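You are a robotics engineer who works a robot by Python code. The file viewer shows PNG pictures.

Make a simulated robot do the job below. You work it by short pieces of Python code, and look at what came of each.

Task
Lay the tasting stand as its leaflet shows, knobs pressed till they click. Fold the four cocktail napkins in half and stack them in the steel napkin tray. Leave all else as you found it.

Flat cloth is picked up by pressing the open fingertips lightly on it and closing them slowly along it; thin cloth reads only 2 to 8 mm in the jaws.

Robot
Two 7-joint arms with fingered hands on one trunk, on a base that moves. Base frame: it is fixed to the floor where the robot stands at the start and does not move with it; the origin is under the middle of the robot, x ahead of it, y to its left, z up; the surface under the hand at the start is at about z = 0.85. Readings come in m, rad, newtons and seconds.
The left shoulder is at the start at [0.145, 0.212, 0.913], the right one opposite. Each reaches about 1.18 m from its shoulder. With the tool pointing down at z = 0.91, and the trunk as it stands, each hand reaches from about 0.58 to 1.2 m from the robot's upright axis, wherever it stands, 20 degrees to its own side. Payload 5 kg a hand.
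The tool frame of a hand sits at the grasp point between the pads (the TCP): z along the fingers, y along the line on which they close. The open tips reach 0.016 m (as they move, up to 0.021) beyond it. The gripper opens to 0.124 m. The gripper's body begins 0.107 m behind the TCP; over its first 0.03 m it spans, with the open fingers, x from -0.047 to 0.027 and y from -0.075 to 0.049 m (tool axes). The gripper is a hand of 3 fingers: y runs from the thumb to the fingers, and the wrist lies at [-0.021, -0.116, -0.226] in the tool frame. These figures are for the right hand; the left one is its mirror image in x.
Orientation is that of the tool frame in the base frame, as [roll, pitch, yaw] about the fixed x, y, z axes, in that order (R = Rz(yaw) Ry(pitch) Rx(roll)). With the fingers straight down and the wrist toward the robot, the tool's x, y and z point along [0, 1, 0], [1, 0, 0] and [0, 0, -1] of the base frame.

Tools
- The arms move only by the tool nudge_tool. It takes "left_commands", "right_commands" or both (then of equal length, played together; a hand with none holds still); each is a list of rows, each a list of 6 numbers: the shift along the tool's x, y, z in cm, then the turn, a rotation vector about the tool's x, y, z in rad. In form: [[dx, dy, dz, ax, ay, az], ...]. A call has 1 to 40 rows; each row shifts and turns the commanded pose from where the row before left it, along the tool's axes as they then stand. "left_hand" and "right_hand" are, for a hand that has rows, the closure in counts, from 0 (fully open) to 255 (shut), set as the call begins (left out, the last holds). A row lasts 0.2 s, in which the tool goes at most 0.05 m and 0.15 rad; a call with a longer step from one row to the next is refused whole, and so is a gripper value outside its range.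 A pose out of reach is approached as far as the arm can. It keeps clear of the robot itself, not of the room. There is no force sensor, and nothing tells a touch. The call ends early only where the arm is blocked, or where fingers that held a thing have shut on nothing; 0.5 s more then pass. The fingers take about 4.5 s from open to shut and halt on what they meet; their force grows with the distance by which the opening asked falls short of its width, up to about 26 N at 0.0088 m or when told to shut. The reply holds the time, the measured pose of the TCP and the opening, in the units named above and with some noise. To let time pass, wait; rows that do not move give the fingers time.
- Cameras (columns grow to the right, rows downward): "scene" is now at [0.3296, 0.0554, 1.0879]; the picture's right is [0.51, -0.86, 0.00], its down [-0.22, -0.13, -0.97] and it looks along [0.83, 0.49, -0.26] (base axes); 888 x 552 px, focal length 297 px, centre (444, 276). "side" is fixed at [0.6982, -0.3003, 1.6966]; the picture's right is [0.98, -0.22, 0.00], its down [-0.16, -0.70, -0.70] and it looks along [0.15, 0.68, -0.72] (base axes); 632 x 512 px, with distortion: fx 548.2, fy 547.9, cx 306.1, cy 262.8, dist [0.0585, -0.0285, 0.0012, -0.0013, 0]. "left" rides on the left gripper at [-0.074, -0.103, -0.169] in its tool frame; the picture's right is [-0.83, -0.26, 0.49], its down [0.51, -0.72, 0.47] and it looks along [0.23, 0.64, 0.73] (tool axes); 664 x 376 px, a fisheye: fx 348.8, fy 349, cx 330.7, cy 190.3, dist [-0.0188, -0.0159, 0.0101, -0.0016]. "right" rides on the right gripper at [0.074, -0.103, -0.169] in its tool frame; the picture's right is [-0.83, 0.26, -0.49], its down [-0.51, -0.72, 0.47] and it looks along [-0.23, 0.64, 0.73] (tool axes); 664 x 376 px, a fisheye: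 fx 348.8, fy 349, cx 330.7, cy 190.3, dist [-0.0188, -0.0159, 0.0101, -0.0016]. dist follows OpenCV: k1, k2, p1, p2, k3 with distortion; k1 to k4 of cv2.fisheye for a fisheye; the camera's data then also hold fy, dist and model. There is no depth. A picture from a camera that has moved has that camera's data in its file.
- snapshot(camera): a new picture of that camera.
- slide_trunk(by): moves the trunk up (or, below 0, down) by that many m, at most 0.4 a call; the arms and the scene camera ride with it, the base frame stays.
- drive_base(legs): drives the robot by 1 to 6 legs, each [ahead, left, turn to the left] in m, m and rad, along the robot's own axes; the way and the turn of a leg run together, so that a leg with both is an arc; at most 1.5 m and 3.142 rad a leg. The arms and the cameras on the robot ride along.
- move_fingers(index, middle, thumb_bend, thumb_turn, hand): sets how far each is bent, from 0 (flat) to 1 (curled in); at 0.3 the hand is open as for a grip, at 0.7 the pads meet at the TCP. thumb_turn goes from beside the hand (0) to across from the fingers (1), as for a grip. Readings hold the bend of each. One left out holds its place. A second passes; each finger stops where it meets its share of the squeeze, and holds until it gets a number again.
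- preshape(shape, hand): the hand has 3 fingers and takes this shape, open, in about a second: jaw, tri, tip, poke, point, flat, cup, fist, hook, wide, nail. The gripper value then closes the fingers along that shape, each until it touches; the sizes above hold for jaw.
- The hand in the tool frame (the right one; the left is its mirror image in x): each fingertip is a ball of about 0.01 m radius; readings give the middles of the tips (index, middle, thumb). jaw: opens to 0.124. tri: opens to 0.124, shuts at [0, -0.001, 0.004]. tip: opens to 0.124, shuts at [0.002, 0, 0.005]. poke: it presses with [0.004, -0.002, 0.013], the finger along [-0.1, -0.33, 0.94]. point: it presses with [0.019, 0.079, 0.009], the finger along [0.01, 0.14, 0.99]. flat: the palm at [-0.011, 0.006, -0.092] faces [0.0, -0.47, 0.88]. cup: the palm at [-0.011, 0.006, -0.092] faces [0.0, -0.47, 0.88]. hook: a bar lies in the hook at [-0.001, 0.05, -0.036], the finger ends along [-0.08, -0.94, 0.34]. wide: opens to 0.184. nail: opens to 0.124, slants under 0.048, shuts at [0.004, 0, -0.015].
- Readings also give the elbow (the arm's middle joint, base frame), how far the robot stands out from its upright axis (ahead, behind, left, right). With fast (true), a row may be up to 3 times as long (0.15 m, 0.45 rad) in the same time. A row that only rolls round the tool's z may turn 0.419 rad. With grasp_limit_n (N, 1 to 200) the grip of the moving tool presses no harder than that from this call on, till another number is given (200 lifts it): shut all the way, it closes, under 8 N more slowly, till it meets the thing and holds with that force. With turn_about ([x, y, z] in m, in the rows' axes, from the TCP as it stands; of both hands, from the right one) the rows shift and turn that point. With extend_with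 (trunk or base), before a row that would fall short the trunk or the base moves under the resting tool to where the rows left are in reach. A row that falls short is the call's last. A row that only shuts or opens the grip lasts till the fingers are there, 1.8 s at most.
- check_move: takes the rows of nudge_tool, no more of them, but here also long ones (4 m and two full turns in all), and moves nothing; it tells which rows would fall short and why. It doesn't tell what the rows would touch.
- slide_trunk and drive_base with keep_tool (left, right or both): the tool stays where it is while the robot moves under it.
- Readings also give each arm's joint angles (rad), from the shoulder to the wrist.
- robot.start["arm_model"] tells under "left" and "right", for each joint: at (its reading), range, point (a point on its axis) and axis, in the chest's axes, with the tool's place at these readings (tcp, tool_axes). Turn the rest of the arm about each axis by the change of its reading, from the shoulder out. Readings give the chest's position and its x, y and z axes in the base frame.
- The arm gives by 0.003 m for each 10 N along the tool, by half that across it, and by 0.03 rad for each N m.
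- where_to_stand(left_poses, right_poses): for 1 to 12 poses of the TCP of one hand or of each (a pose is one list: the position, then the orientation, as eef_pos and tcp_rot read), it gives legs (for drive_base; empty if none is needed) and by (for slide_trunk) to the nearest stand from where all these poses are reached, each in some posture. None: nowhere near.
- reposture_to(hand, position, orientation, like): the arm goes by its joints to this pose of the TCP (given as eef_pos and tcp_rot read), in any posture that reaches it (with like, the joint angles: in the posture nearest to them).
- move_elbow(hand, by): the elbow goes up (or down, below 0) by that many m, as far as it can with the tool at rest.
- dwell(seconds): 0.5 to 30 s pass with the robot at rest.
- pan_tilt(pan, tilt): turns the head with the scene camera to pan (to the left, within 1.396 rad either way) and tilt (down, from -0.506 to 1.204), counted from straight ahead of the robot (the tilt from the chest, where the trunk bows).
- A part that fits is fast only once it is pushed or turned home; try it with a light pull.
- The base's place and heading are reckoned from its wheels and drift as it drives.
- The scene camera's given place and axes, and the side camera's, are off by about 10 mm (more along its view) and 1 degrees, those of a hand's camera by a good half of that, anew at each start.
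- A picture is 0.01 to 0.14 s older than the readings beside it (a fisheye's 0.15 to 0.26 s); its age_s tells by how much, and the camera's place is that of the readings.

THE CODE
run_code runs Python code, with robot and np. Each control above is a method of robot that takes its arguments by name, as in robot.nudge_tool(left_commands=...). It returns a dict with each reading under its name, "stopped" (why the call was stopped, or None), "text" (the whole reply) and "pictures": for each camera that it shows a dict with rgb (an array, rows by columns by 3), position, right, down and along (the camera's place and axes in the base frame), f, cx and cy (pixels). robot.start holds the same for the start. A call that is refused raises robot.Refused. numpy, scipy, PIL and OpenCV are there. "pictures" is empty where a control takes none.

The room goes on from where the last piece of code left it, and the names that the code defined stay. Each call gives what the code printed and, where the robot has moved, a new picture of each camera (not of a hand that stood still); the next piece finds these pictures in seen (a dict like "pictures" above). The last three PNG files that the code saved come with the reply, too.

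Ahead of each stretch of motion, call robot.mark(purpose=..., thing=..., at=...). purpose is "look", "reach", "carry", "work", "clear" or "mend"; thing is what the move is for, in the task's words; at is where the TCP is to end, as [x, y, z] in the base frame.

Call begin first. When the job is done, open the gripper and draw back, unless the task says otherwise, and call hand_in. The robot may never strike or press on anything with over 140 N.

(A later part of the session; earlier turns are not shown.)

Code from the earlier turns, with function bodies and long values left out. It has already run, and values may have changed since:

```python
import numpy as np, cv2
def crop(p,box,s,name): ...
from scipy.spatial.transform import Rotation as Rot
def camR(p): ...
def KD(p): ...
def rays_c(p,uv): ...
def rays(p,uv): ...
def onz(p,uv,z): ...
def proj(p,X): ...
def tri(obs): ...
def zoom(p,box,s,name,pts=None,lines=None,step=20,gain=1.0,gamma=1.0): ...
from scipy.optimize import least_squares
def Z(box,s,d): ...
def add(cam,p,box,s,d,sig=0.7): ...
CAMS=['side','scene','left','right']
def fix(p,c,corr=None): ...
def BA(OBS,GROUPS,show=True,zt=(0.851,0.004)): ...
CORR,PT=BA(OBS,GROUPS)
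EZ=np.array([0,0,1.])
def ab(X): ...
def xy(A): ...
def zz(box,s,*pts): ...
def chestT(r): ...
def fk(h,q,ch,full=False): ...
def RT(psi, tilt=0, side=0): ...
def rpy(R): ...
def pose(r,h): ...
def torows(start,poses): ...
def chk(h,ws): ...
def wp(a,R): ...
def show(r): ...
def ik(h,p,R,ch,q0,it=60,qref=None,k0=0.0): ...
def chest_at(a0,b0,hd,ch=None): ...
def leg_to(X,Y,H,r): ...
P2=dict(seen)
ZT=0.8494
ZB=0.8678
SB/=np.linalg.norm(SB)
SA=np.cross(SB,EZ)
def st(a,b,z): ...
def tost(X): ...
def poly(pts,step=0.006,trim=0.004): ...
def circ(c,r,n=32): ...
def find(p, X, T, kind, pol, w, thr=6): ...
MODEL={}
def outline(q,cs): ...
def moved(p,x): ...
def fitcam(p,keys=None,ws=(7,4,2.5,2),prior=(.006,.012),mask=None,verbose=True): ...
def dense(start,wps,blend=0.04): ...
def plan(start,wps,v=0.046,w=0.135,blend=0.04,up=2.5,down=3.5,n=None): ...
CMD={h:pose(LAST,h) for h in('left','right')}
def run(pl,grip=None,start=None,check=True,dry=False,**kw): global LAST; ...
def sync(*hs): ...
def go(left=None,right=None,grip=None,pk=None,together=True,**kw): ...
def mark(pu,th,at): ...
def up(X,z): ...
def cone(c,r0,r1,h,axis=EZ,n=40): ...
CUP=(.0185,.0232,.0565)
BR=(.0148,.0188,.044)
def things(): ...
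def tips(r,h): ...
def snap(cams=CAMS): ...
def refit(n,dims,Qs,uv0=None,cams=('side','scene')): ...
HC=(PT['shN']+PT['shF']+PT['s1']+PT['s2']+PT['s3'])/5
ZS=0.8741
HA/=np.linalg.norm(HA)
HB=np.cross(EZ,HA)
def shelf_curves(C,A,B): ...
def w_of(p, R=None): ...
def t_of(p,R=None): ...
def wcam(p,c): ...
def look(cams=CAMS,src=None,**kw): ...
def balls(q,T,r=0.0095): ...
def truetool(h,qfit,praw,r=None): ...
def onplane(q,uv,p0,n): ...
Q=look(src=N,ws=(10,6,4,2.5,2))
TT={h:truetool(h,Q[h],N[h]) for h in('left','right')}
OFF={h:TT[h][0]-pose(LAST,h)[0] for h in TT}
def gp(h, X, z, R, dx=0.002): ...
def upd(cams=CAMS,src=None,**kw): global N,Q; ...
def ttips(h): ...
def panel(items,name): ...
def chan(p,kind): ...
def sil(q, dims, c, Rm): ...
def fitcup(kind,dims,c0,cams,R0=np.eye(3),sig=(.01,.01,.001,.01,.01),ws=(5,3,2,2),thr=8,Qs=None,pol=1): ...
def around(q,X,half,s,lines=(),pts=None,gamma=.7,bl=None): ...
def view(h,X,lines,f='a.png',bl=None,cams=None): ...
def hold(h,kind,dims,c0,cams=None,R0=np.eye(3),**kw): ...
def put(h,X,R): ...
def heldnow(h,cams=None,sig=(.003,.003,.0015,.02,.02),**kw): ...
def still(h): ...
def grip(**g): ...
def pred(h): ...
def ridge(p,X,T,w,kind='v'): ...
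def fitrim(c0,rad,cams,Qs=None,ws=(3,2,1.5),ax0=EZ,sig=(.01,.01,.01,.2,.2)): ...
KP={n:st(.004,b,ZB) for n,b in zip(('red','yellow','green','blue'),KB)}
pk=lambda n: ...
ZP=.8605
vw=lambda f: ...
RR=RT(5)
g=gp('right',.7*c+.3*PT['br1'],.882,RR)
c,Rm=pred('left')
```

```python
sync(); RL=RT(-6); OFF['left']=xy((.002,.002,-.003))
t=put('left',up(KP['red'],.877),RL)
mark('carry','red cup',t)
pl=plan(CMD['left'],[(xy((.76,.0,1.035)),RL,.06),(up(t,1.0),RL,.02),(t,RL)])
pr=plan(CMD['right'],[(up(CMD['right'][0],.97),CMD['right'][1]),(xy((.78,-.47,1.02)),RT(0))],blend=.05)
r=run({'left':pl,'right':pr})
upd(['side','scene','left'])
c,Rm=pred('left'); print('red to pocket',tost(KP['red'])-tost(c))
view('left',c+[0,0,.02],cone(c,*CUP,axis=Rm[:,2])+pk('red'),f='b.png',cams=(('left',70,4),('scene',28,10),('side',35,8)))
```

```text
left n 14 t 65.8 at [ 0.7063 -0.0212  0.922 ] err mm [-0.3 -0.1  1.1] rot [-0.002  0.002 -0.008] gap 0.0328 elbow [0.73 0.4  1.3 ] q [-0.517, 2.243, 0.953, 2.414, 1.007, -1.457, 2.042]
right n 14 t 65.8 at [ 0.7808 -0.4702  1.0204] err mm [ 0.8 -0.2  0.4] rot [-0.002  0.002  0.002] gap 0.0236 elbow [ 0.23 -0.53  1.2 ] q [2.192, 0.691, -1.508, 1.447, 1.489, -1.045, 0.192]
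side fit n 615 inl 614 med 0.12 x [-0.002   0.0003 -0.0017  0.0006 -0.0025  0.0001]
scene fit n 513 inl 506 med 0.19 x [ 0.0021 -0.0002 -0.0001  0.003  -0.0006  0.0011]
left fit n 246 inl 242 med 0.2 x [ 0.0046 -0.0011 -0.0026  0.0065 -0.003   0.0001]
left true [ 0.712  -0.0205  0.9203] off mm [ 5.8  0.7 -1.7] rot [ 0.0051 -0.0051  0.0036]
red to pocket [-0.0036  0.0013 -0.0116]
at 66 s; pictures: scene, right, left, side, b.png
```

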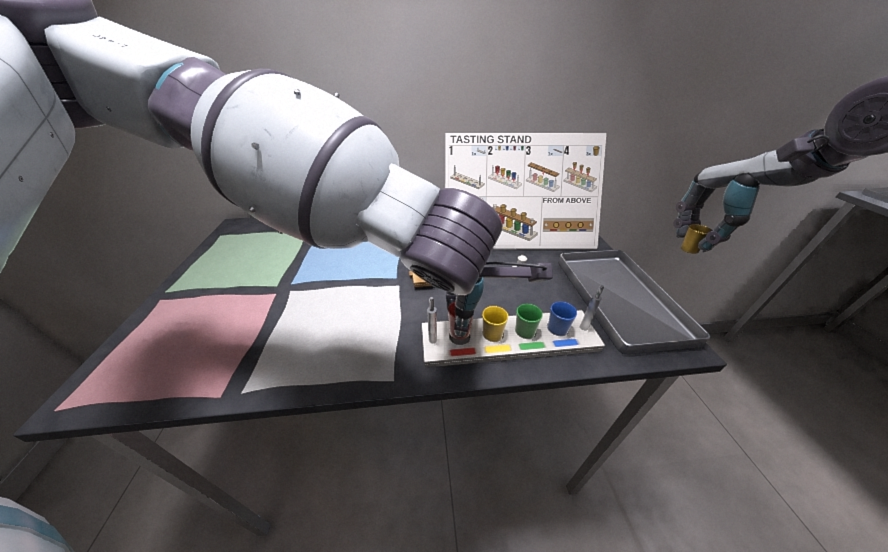

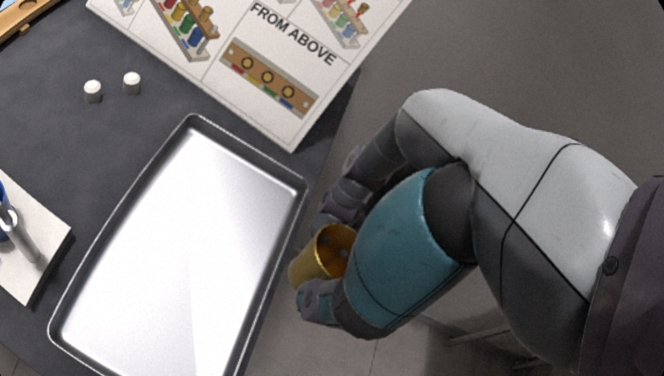

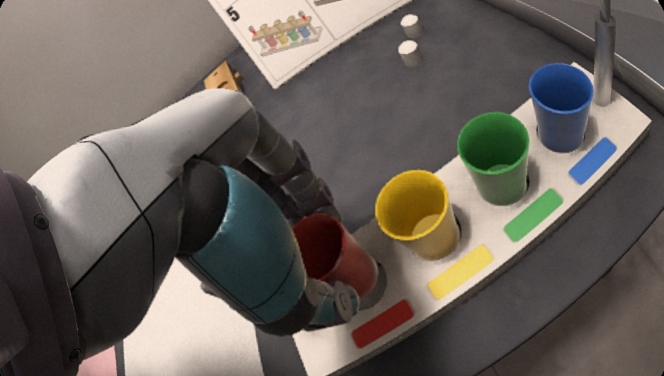

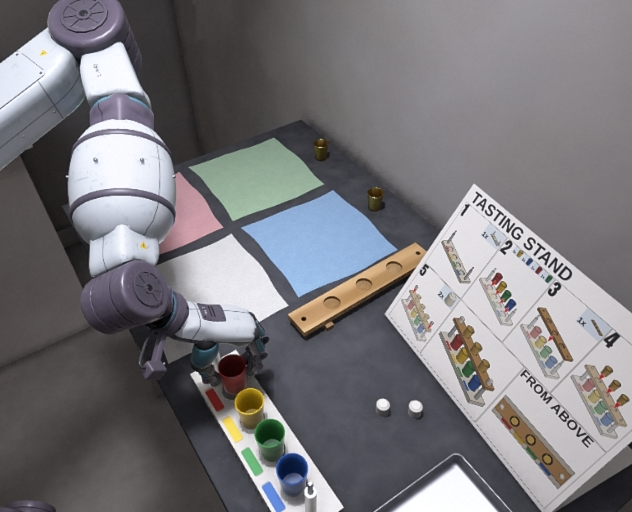

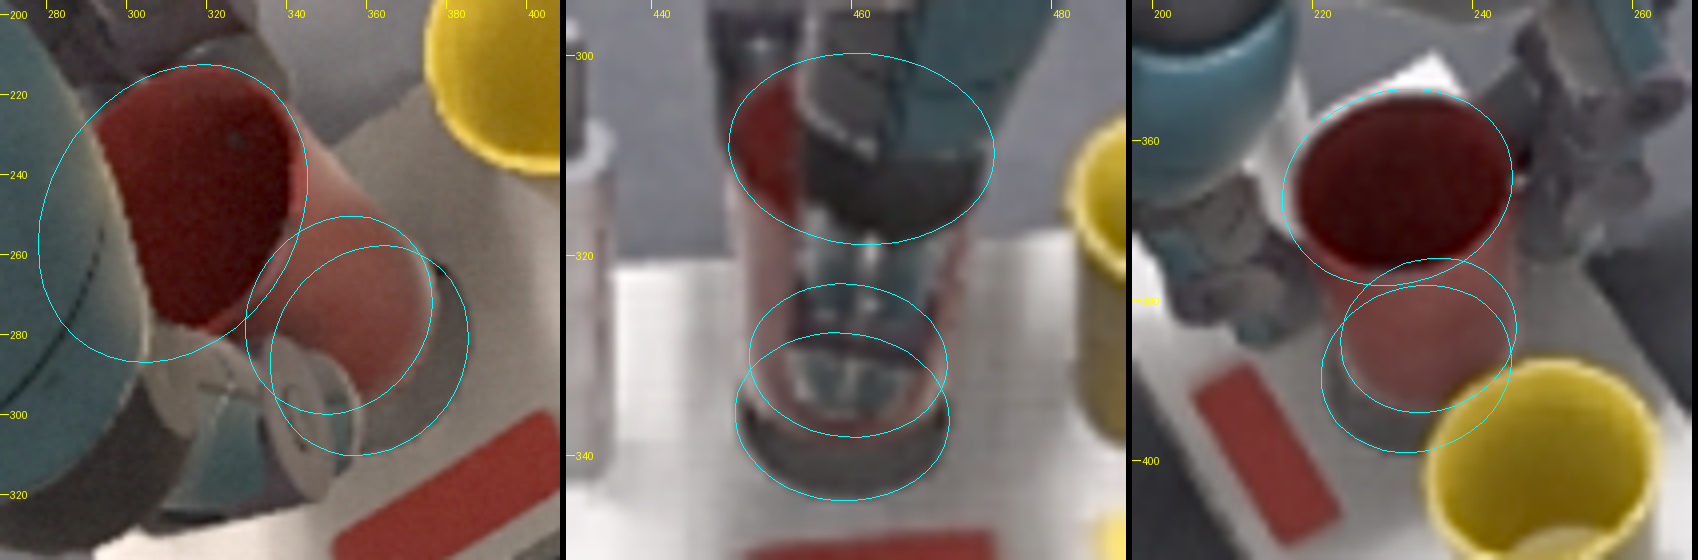

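```python
t=CMD['left'][0]-.0034*SA+.001*SB+[0,0,-.018]
mark('carry','red cup',t)
r=go(left=[(t+[0,0,.011],CMD['left'][1]),(t,CMD['left'][1])],pk=dict(v=.006,up=1,down=2,blend=.002))
MODEL.pop('k1')
upd(['side','scene','left'])
c,Rm=pred('left'); print('pred',tost(c),'pocket',tost(KP['red']))
view('left',up(KP['red'],.885),cone(up(KP['red'],ZP),*CUP)+pk('red'),cams=(('left',70,4),('scene',28,10),('side',35,8)))
for n in('yellow','green','blue'): fitrim(up(KP[n],ZP+.0565),.022,['left','scene','side'])
```

```text
left n 5 t 67.2 at [ 0.7023 -0.0208  0.905 ] err mm [-0.9 -0.6  2.1] rot [-0.003  0.001  0.001] gap 0.0322 elbow [0.74 0.39 1.3 ] q [-0.545, 2.257, 0.934, 2.417, 0.97, -1.459, 2.084]
side fit n 595 inl 595 med 0.13 x [-0.002   0.0003 -0.0018  0.0007 -0.0025  0.0001]
scene fit n 459 inl 450 med 0.19 x [ 0.002  -0.0001 -0.      0.0029 -0.0008  0.0013]
left fit n 247 inl 244 med 0.2 x [ 0.0048 -0.0007 -0.0023  0.0066 -0.0036  0.0003]
left true [ 0.7084 -0.0199  0.9037] off mm [ 6.2  1.  -1.3] rot [ 0.005  -0.0056  0.0038]
pred [0.0041 0.0957 0.8628] pocket [0.004  0.0963 0.8678]
rim [0.0044 0.0326 0.9174] axis [ 0.0015 -0.0015] [('left', 43), ('scene', 42), ('side', 39)] 0.2386645929778271
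rim [ 0.0031 -0.0301  0.919 ] axis [-0.0072 -0.0005] [('left', 34), ('scene', 37), ('side', 17)] 0.23707429011664494
rim [ 0.0026 -0.0946  0.9181] axis [-0.0092 -0.0135] [('left', 40), ('scene', 39), ('side', 8)] 0.2123045701842867
at 67 s; pictures: scene, left, side, a.png
```

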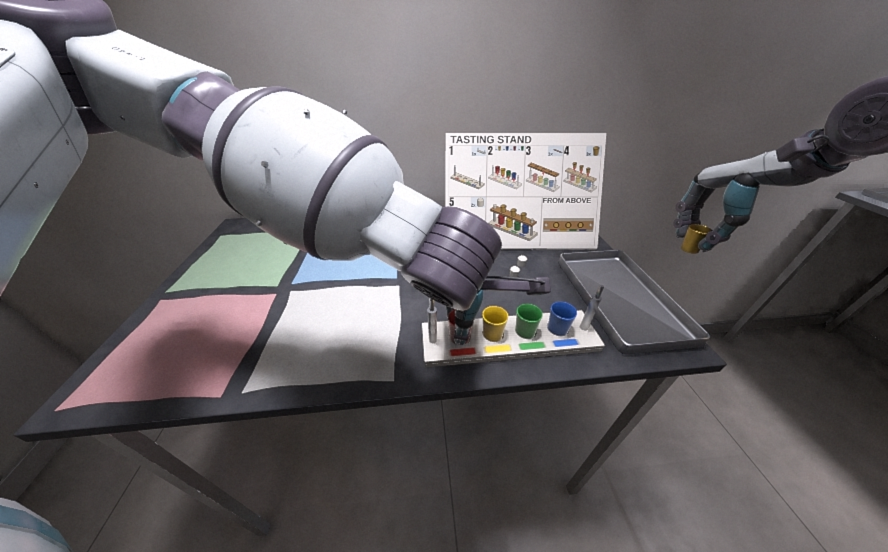

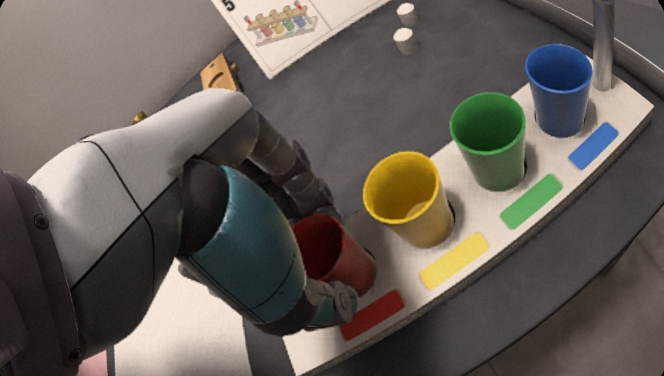

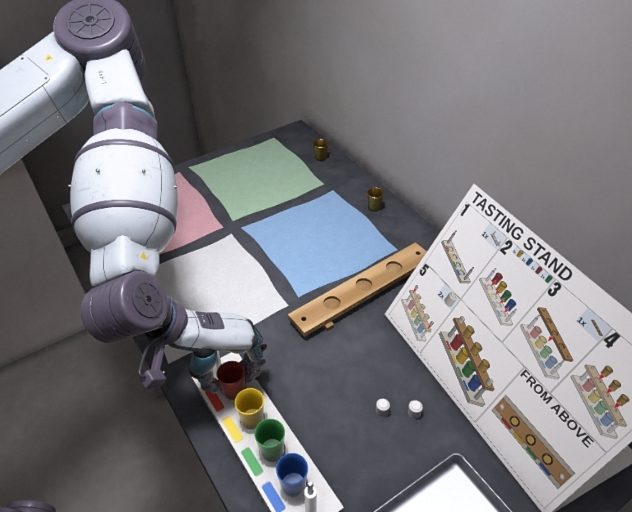

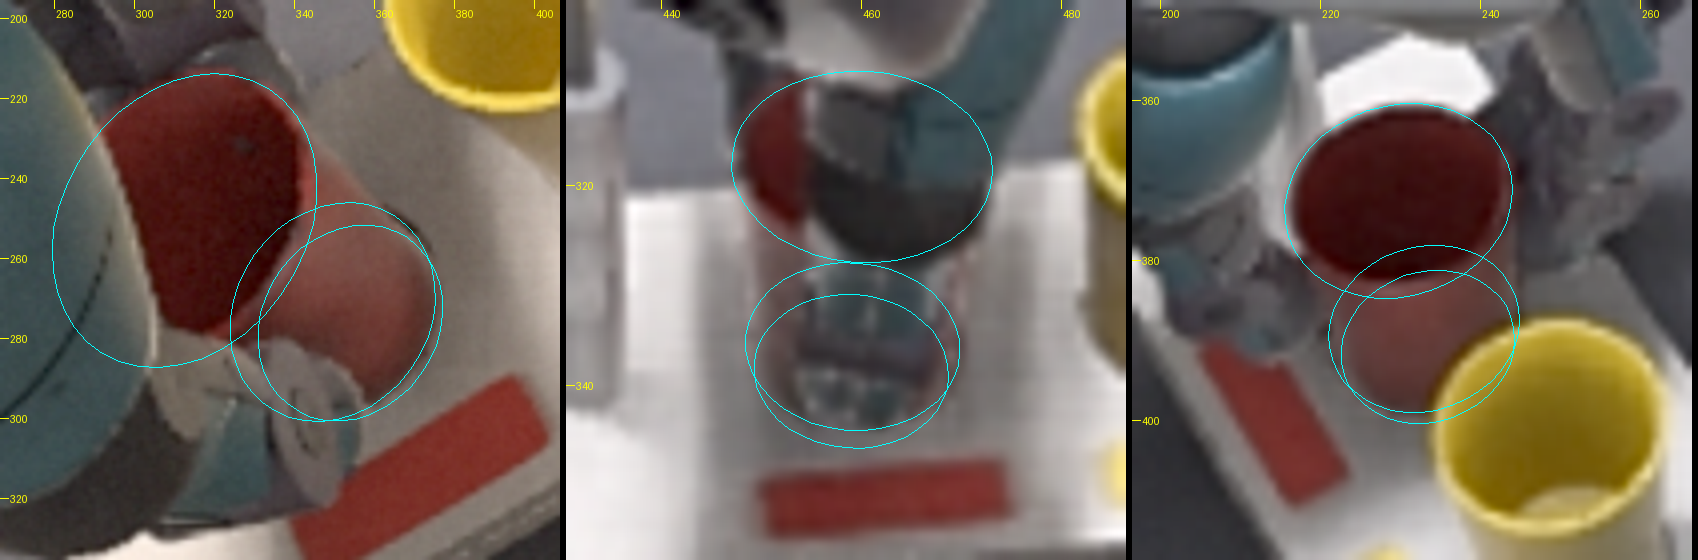

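```python
mark('clear','red cup',CMD['left'][0]+[0,0,.06])
r=grip(left=122)
psH=np.degrees(np.arctan2(ab(HA)[1],ab(HA)[0])); print(psH,ab(HC))
sync('left'); RL=RT(psH-90); OFF['left']=xy((.004,.006,-.003))
GS=up(HC,.8722)-.017*HA+.002*HB
g=GS-OFF['left']
mark('reach','wooden shelf',g+[0,0,.035])
r=go(left=[(up(CMD['left'][0],1.0),CMD['left'][1],.03),(xy((.93,.04,1.01)),RT(-70),.06),(up(g,.95),RL,.02),(g+[0,0,.035],RL)],grip={'left':104})
```

```text
left n 1 t 68.9 at [ 0.702  -0.0208  0.9032] err mm [-1.1 -0.7  0.3] rot [-0.002  0.004  0.001] gap 0.065 elbow [0.74 0.4  1.3 ] q [-0.548, 2.257, 0.934, 2.417, 0.969, -1.457, 2.084]
left [[-0.0093, 0.0418, 0.0052], [0.0142, 0.0418, 0.0043], [-0.0001, -0.0439, 0.0049]]
3.2153529629044186 [1.0336 0.0475 0.8741]
left n 17 t 72.7 at [1.0134 0.042  0.9109] err mm [ 0.9 -0.6  0.7] rot [-0.005 -0.002  0.001] gap 0.072 elbow [0.73 0.47 1.22] q [-0.752, 2.053, 1.112, 1.426, 2.206, -0.874, -0.848]
at 73 s; pictures: scene, left, side
```

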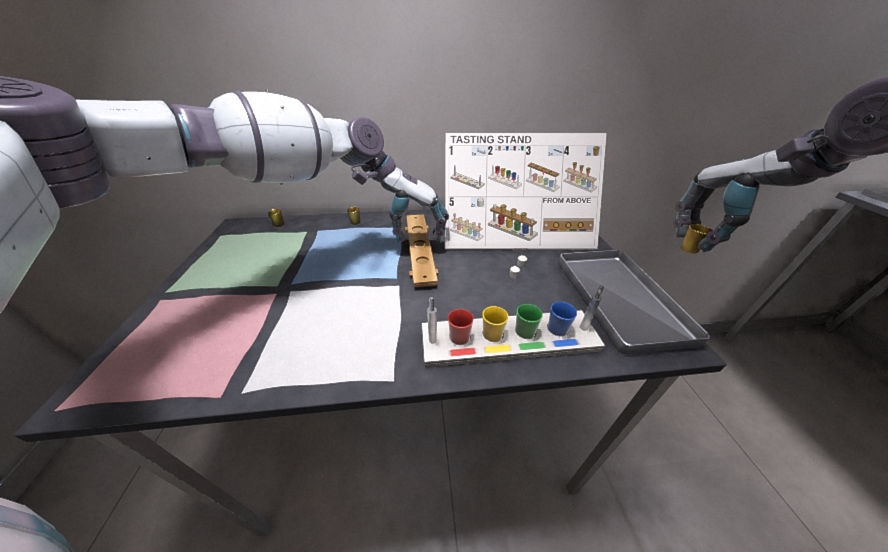

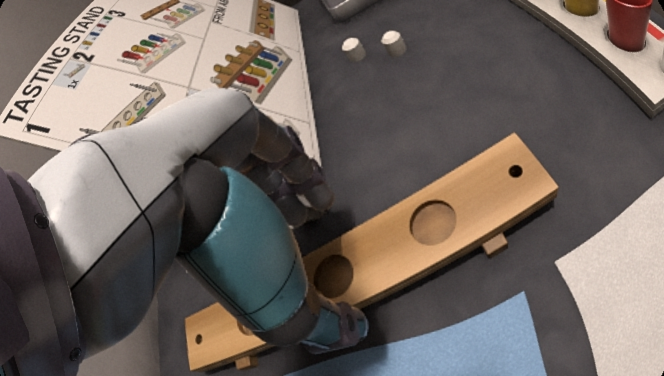

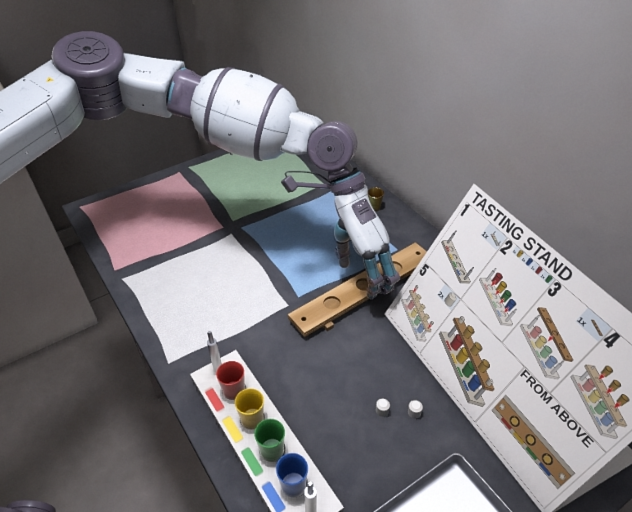

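```python
upd(['side','scene','left'])
def shelf_lines(C,A,B,th=.012):
    U=np.cross(A,B); cs=[C-.165*A-.027*B,C+.165*A-.027*B,C+.165*A+.027*B,C-.165*A+.027*B]
    L=[np.concatenate([np.linspace(a,b,12) for a,b in zip(cs,cs[1:]+cs[:1])])]; L.append(L[0]-th*U)
    t=np.linspace(0,2*np.pi,25)[:,None]; d=np.cos(t)*A+np.sin(t)*B
    return L+[C+s*A+r*d for s,r in((-.1475,.0048),(.1475,.0048),(-.0802,.017),(0,.017),(.0802,.017))]
SL=shelf_lines(up(HC,ZS),HA,HB)
zoom(Q['left'],(170,110,580,376),4,'a.png',lines=[proj(Q['left'],l) for l in SL]+balls(Q['left'],ttips('left')),gamma=.7)
panel([around(Q[k],up(HC,.88),hf,s,SL,bl=ttips('left'),gamma=.7) for k,hf,s in(('scene',50,8),('side',80,6))],'b.png')
print('grasp point in tool',(GS-TT['left'][0])@TT['left'][1],HA@TT['left'][1])
fitrim(up(KP['red'],ZP+.0565),.022,['scene','side'])
```

```text
side fit n 629 inl 629 med 0.15 x [-0.001   0.0001 -0.0007  0.0002 -0.0015  0.0007]
scene fit n 689 inl 687 med 0.19 x [ 0.0016  0.0002 -0.0001  0.0027 -0.0016  0.0012]
left fit n 224 inl 213 med 0.25 x [ 0.0028  0.0057 -0.0013  0.0031 -0.0014 -0.0015]
left true [1.0189 0.0502 0.9096] off mm [ 5.5  8.2 -1.3] rot [ 0.0024 -0.0024  0.002 ]
grasp point in tool [-0.0027  0.0013  0.0374] [1.     0.0033 0.0045]
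rim [0.0081 0.096  0.9146] axis [-0.0819  0.0555] [('scene', 35), ('side', 17)] 0.2580307913971639
at 73 s; pictures: a.png, b.png
```

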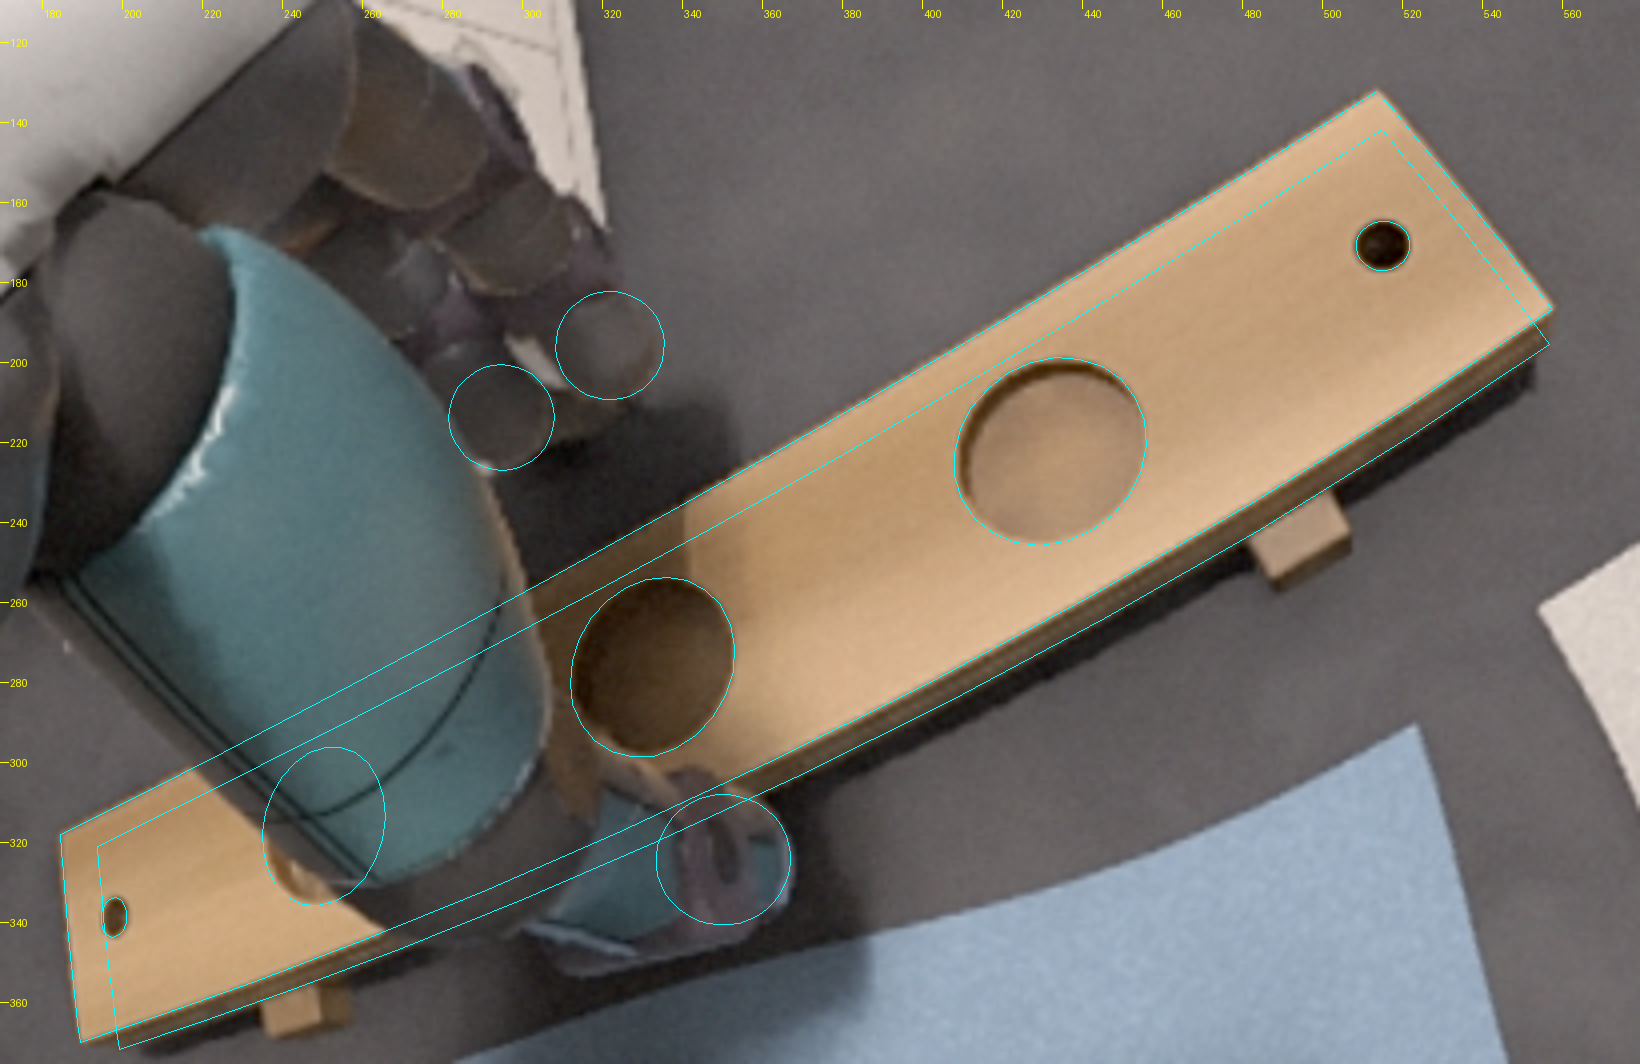

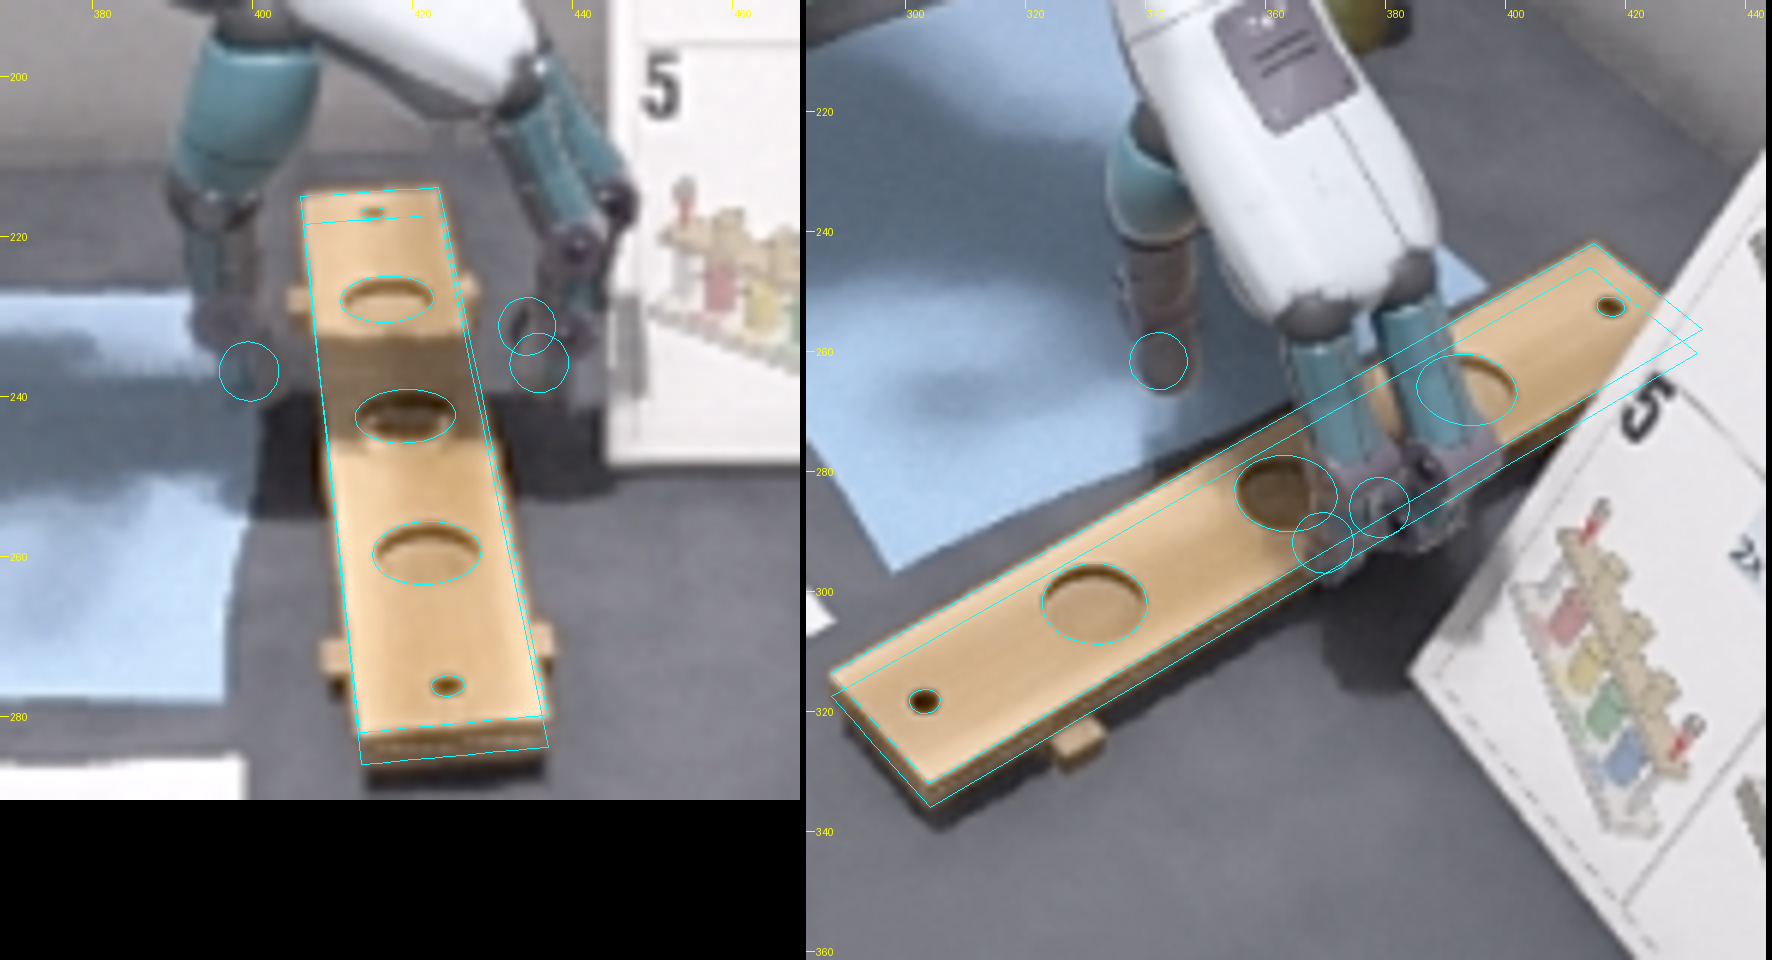

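```python
sync('left')
g=up(GS,.8733)-.0005*HB+.001*HA-OFF['left']
mark('reach','wooden shelf',g)
r=go(left=[(g,RL)],pk=dict(v=.02,up=1.5,down=2.5))
r=grip(left=255,lim=22)
upd(['side','scene','left'])
zoom(Q['left'],(170,90,600,376),3.6,'a.png',lines=[proj(Q['left'],l) for l in SL]+balls(Q['left'],ttips('left')),gamma=.7)
panel([around(Q[k],up(HC,.88),hf,s,SL,bl=ttips('left'),gamma=.7) for k,hf,s in(('scene',50,8),('side',80,6))],'b.png')
print(ttips('left')[:,2])
```

```text
left n 4 t 73.8 at [1.0116 0.0406 0.8747] err mm [-0.5  0.7  0.1] rot [ 0.004 -0.004 -0.008] gap 0.072 elbow [0.73 0.47 1.21] q [-0.799, 2.065, 1.101, 1.419, 2.213, -0.831, -0.881]
left n 1 t 75.5 at [1.0117 0.0409 0.8746] err mm [-0.4  0.9 -0. ] rot [ 0.004 -0.005 -0.008] gap 0.0478 elbow [0.73 0.47 1.21] q [-0.799, 2.063, 1.101, 1.419, 2.213, -0.831, -0.881]
left [[-0.0086, 0.0319, 0.0051], [0.0143, 0.0326, 0.0052], [0.0006, -0.0361, 0.0032]]
side fit n 604 inl 602 med 0.18 x [ 0.0014 -0.0005  0.0012 -0.0007  0.0013  0.0004]
scene fit n 670 inl 663 med 0.21 x [ 0.001   0.0003  0.0005  0.002  -0.0019  0.    ]
left fit n 202 inl 197 med 0.16 x [ 0.0046  0.003  -0.001   0.0123  0.0022 -0.0037]
left true [1.0177 0.0475 0.8725] off mm [ 6.   6.6 -2.1] rot [ 0.0123 -0.0021 -0.0002]
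[0.8668 0.8669 0.8699]
at 76 s; pictures: scene, left, side, a.png, b.png
```

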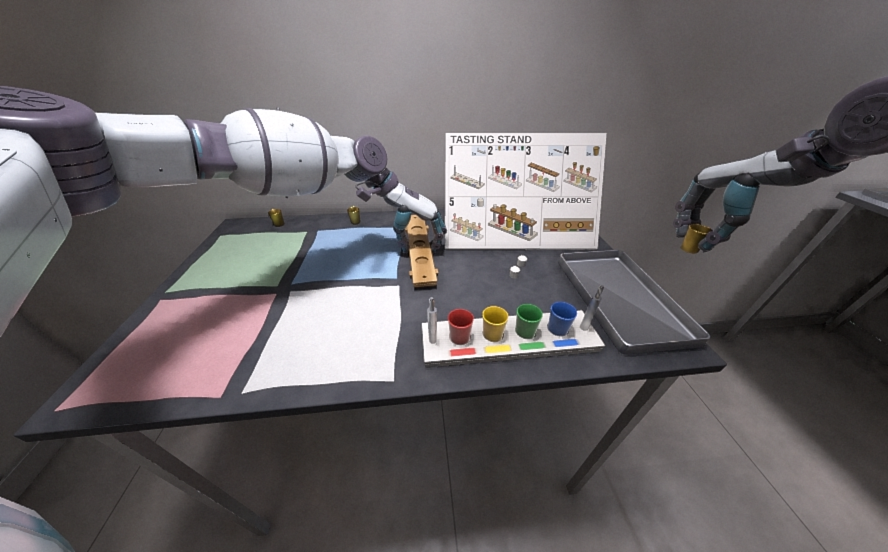

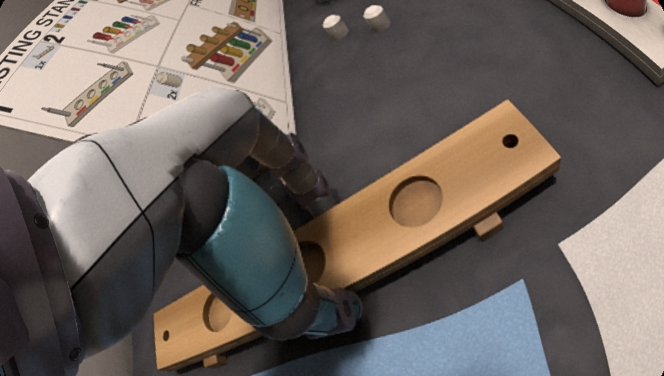

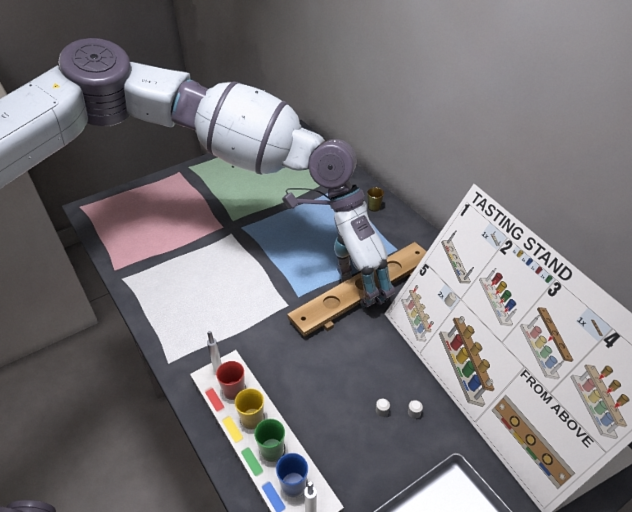

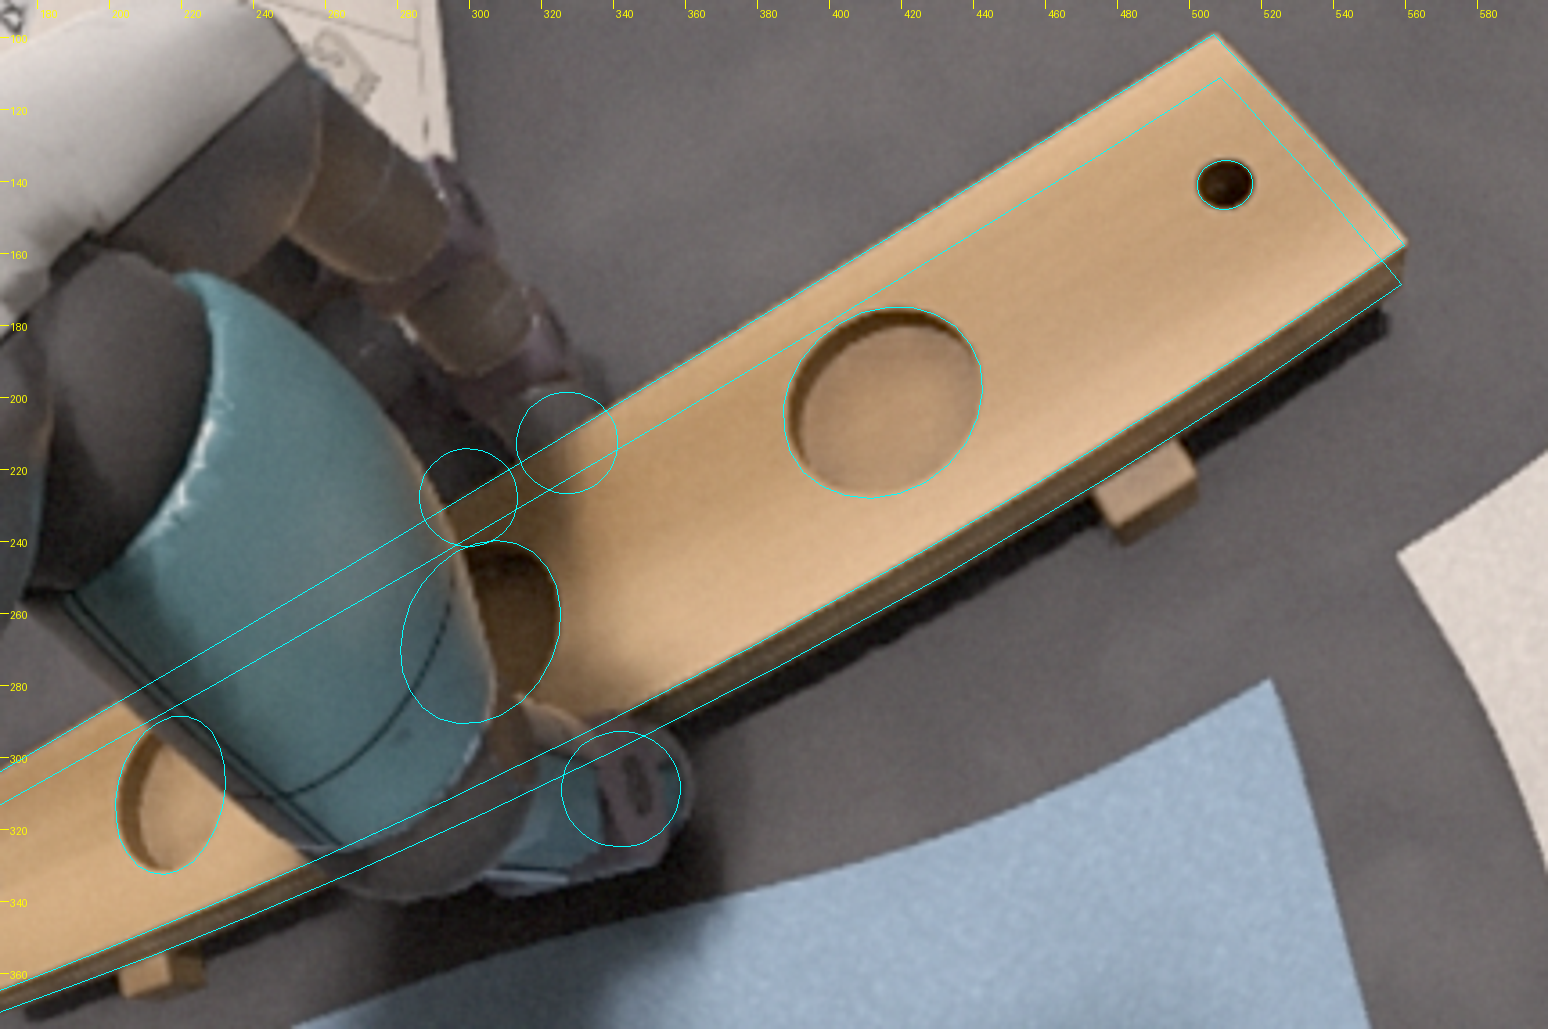

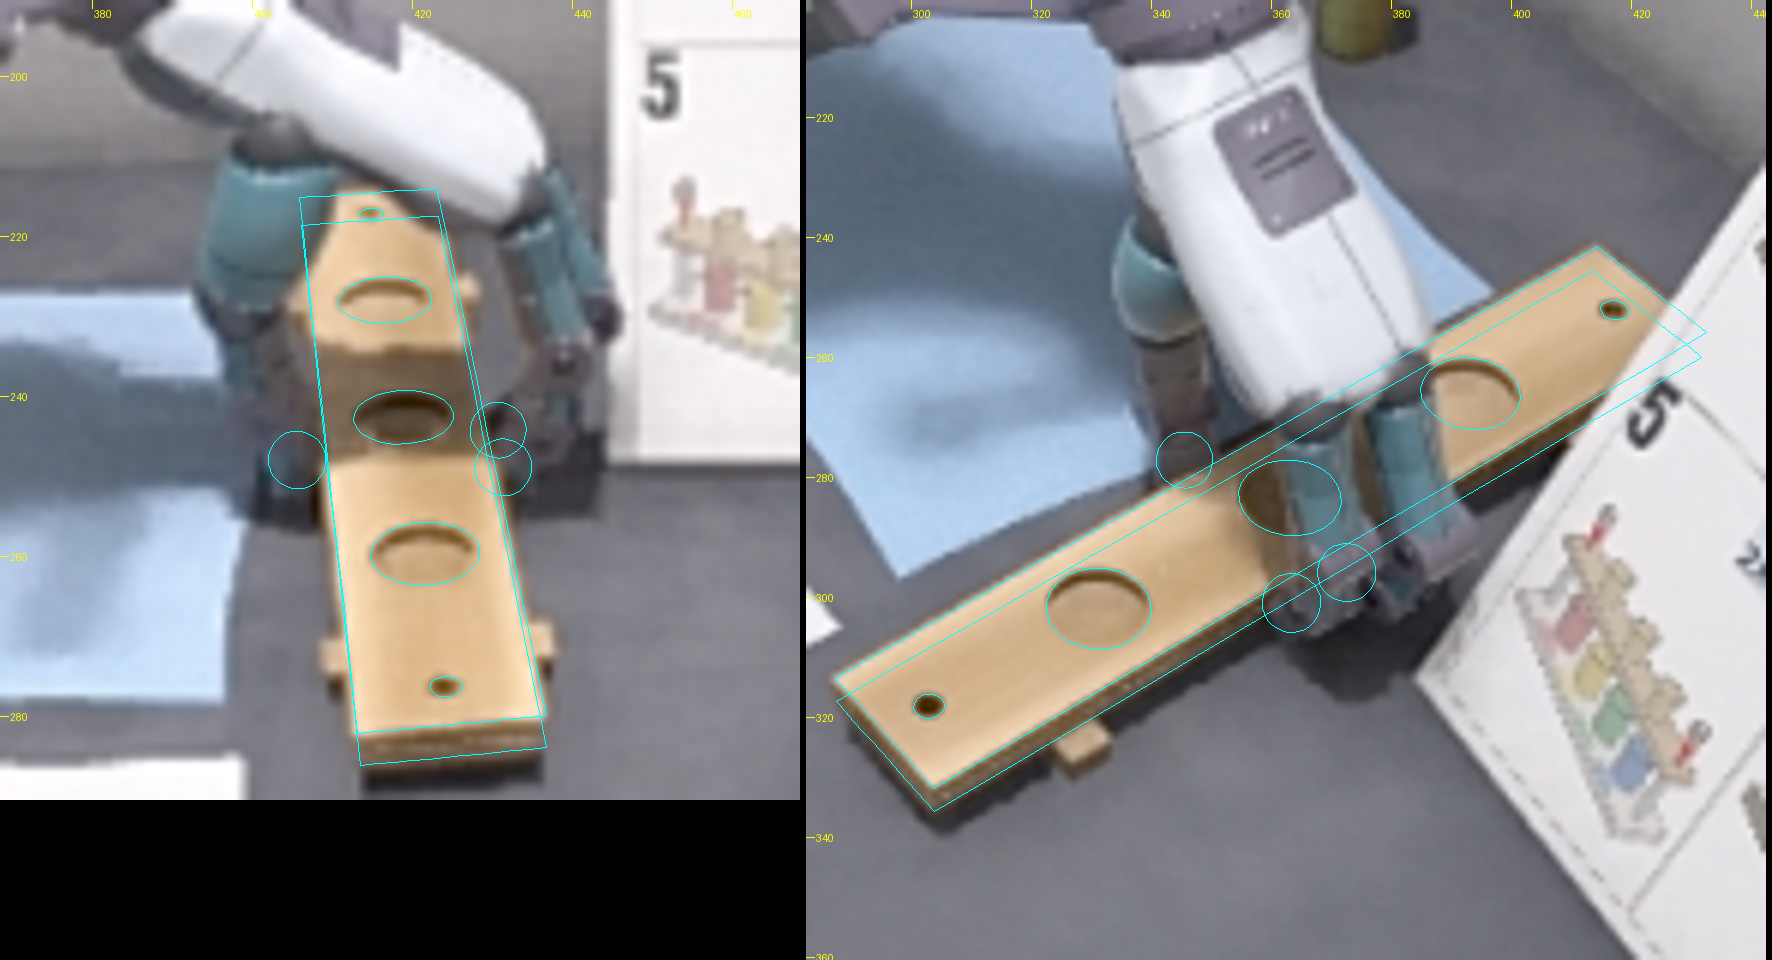

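```python
p,R=TT['left']; SH=((up(HC,ZS)-p)@R, R.T@np.stack([HA,HB,EZ],1)); print(SH)
for k in ['shelf','sp0','sp1','sp2','sh0','sh1']: MODEL.pop(k)
# keep the fixed camera at one pose from now on
qs=fitcam(fix(P2['side'],'side')); Rq=camR(fix(P2['side'],'side',np.zeros(6)))
CORR['side']=np.r_[Rq.T@(qs['position']-P2['side']['position']),Rot.from_matrix(Rq.T@camR(qs)).as_rotvec()]
def look(cams=CAMS,src=None,**kw):
    src=src or seen; out={}
    for c in cams:
        if c=='side': out[c]=wcam(src[c],c)
        elif c in src: print(c,end=' '); out[c]=fitcam(wcam(src[c],c),**kw)
    return out
RS=np.stack([SB,-SA,EZ],1)
Rtrue=RS@SH[1].T; Dr=Rot.from_rotvec(xy((.005,-.005,.0037))).as_matrix(); RL=Dr.T@Rtrue
OFF['left']=xy((.006,.001,-.0015))
t=st(0,0,.996)-Rtrue@SH[0]-OFF['left']; print(ab(t))
sync('left'); p0,R0=CMD['left']
mark('carry','wooden shelf',t)
r=go(left=[(p0+xy((-.005,.005,.07)),R0,.03),(xy((.90,.0,1.025)),RT(-45),.07),(up(t,1.025),RL,.025),(t,RL)],pk=dict(v=.04,w=.11))
```

```text
(array([ 0.0159,  0.0007, -0.0015]), array([[ 0.9999, -0.008 ,  0.0077],
       [-0.0079, -0.9998, -0.0158],
       [ 0.0078,  0.0157, -0.9998]]))
fit n 448 inl 447 med 0.11 x [-0.0004 -0.0003 -0.0008  0.0005 -0.0008  0.0004]
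[ 0.699  -0.1316  0.9959]
left n 19 t 79.8 at [ 0.7002 -0.1337  0.9971] err mm [ 1.2 -2.1  1.2] rot [ 0.004  0.009 -0.001] gap 0.0456 elbow [0.73 0.28 1.36] q [-0.482, 2.512, 1.112, 2.182, 1.311, -1.534, 2.101]
at 80 s; pictures: scene, left, side
```

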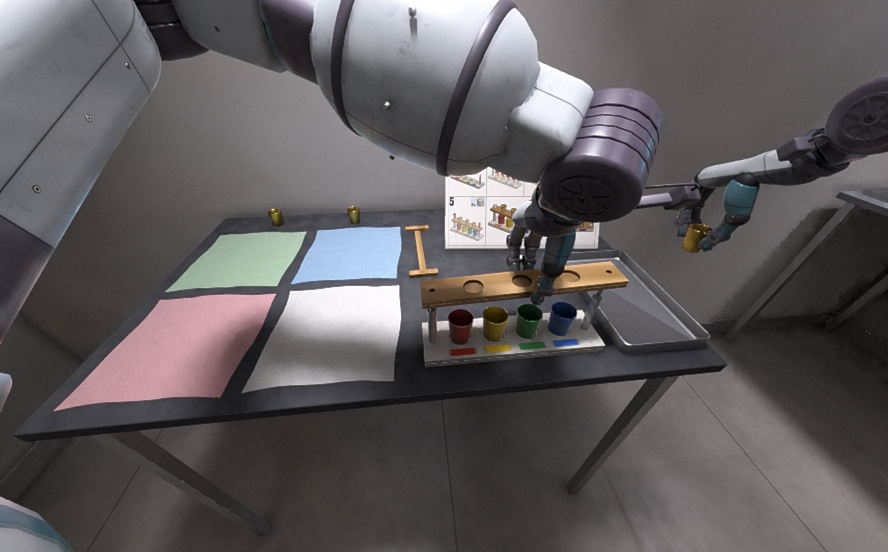

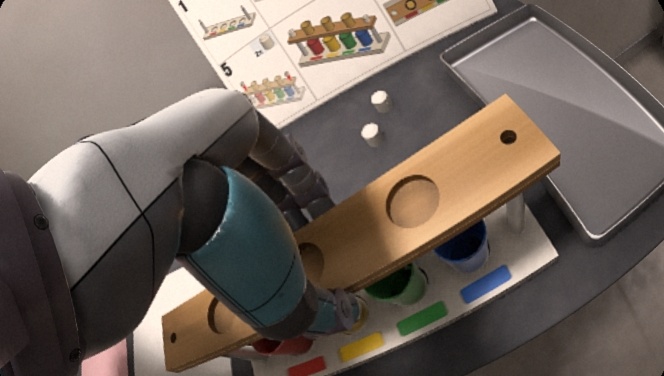

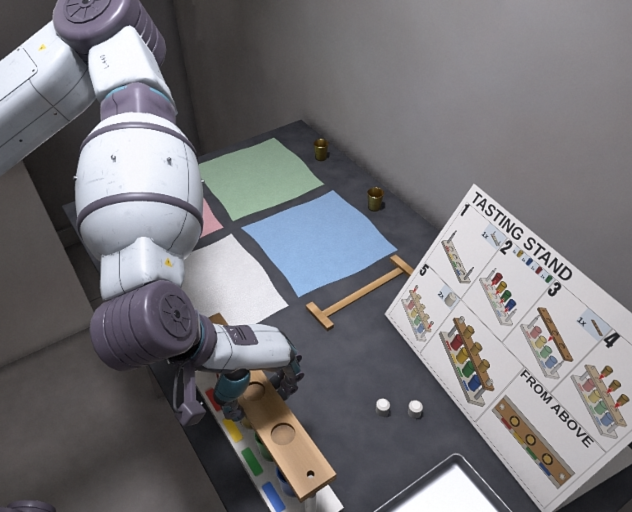

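```python
upd(['side','scene','left'],ws=(6,4,2.5,2))
def fitshelf(C0,R0,cams,ws=(10,6,3,2,1.5),sig=(.01,.01,.01,.1,.1,.1)):
    x=np.zeros(6); cv=shelf_curves(np.zeros(3),np.array([1.,0,0]),np.array([0,1.,0])); sig=np.array(sig)
    ps=lambda x:(C0+x[:3],Rot.from_rotvec(x[3:]).as_matrix()@R0)
    for w in ws:
        C,R=ps(x); D=[]
        for k in cams:
            XX=[];UU=[];NN=[]
            for n,(X,T,kind,pol,thr) in cv.items():
                ww=w if k in('left','right') else max(1.5,w*.5)
                u,nn,ok=find(Q[k],C+X@R.T,T@R.T,'v',0 if n=='shelf' else -1,ww,10); XX.append(X[ok]);UU.append(u[ok]);NN.append(nn[ok])
            D.append((k,*map(np.concatenate,(XX,UU,NN))))
        def f(x):
            C,R=ps(x); return np.concatenate([((proj(Q[k],C+X@R.T)-u)*n).sum(1)/(.7 if k in('left','right') else .4) for k,X,u,n in D]+[x/sig])
        x=least_squares(f,x,loss='cauchy',f_scale=max(1,w/3),x_scale=.003).x
    C,R=ps(x); print([(k,len(X)) for k,X,u,n in D],np.median(abs(f(x))))
    print('holes L',tost(C+.1475*R[:,0]),'R',tost(C-.1475*R[:,0]),'up',np.array([R[:,2]@SA,R[:,2]@SB]))
    return C,R
p,R=TT['left']; C0=p+R@SH[0]; R0=R@SH[1]; print('rigid',tost(C0+.1475*R0[:,0]),tost(C0-.1475*R0[:,0]))
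C,Rs=fitshelf(C0,Rot.from_rotvec(-.035*SA).as_matrix()@R0,['left','scene','side'])
def posts():
    L=[]
    for b in(.1475,-.1475): L+=cone(st(0,b,ZB),.0078,.0078,.948-ZB)+cone(st(0,b,.948),.0038,.0038,.026)
    return L
def vshelf(C,Rs):
    L=shelf_lines(C,Rs[:,0],Rs[:,1])+posts()
    zoom(Q['left'],(150,80,600,376),3.6,'a.png',lines=[proj(Q['left'],l) for l in L],gamma=.7)
    zoom(Q['scene'],(405,245,645,375),7,'b.png',lines=[proj(Q['scene'],l) for l in L],gamma=.7)
    zoom(Q['side'],(180,295,360,512),5,'c.png',lines=[proj(Q['side'],l) for l in L],gamma=.7)
vshelf(C,Rs)
```

```text
scene fit n 474 inl 474 med 0.15 x [ 0.0019  0.0002  0.      0.0028 -0.0007  0.0011]
left fit n 134 inl 134 med 0.11 x [ 0.0045 -0.0003  0.0002  0.0032 -0.0017  0.0014]
left true [ 0.706  -0.1326  0.9978] off mm [5.8 1.1 0.7] rot [ 0.0025 -0.0027  0.0049]
rigid [0.0009 0.1455 0.9996] [ 0.0011 -0.1495  0.9991]
[('left', 113), ('scene', 172), ('side', 109)] 0.5138711866128042
holes L [0.001  0.1461 0.9904] R [ 0.0005 -0.1486  1.0043] up [0.0073 0.0471]
at 80 s; pictures: a.png, b.png, c.png
```

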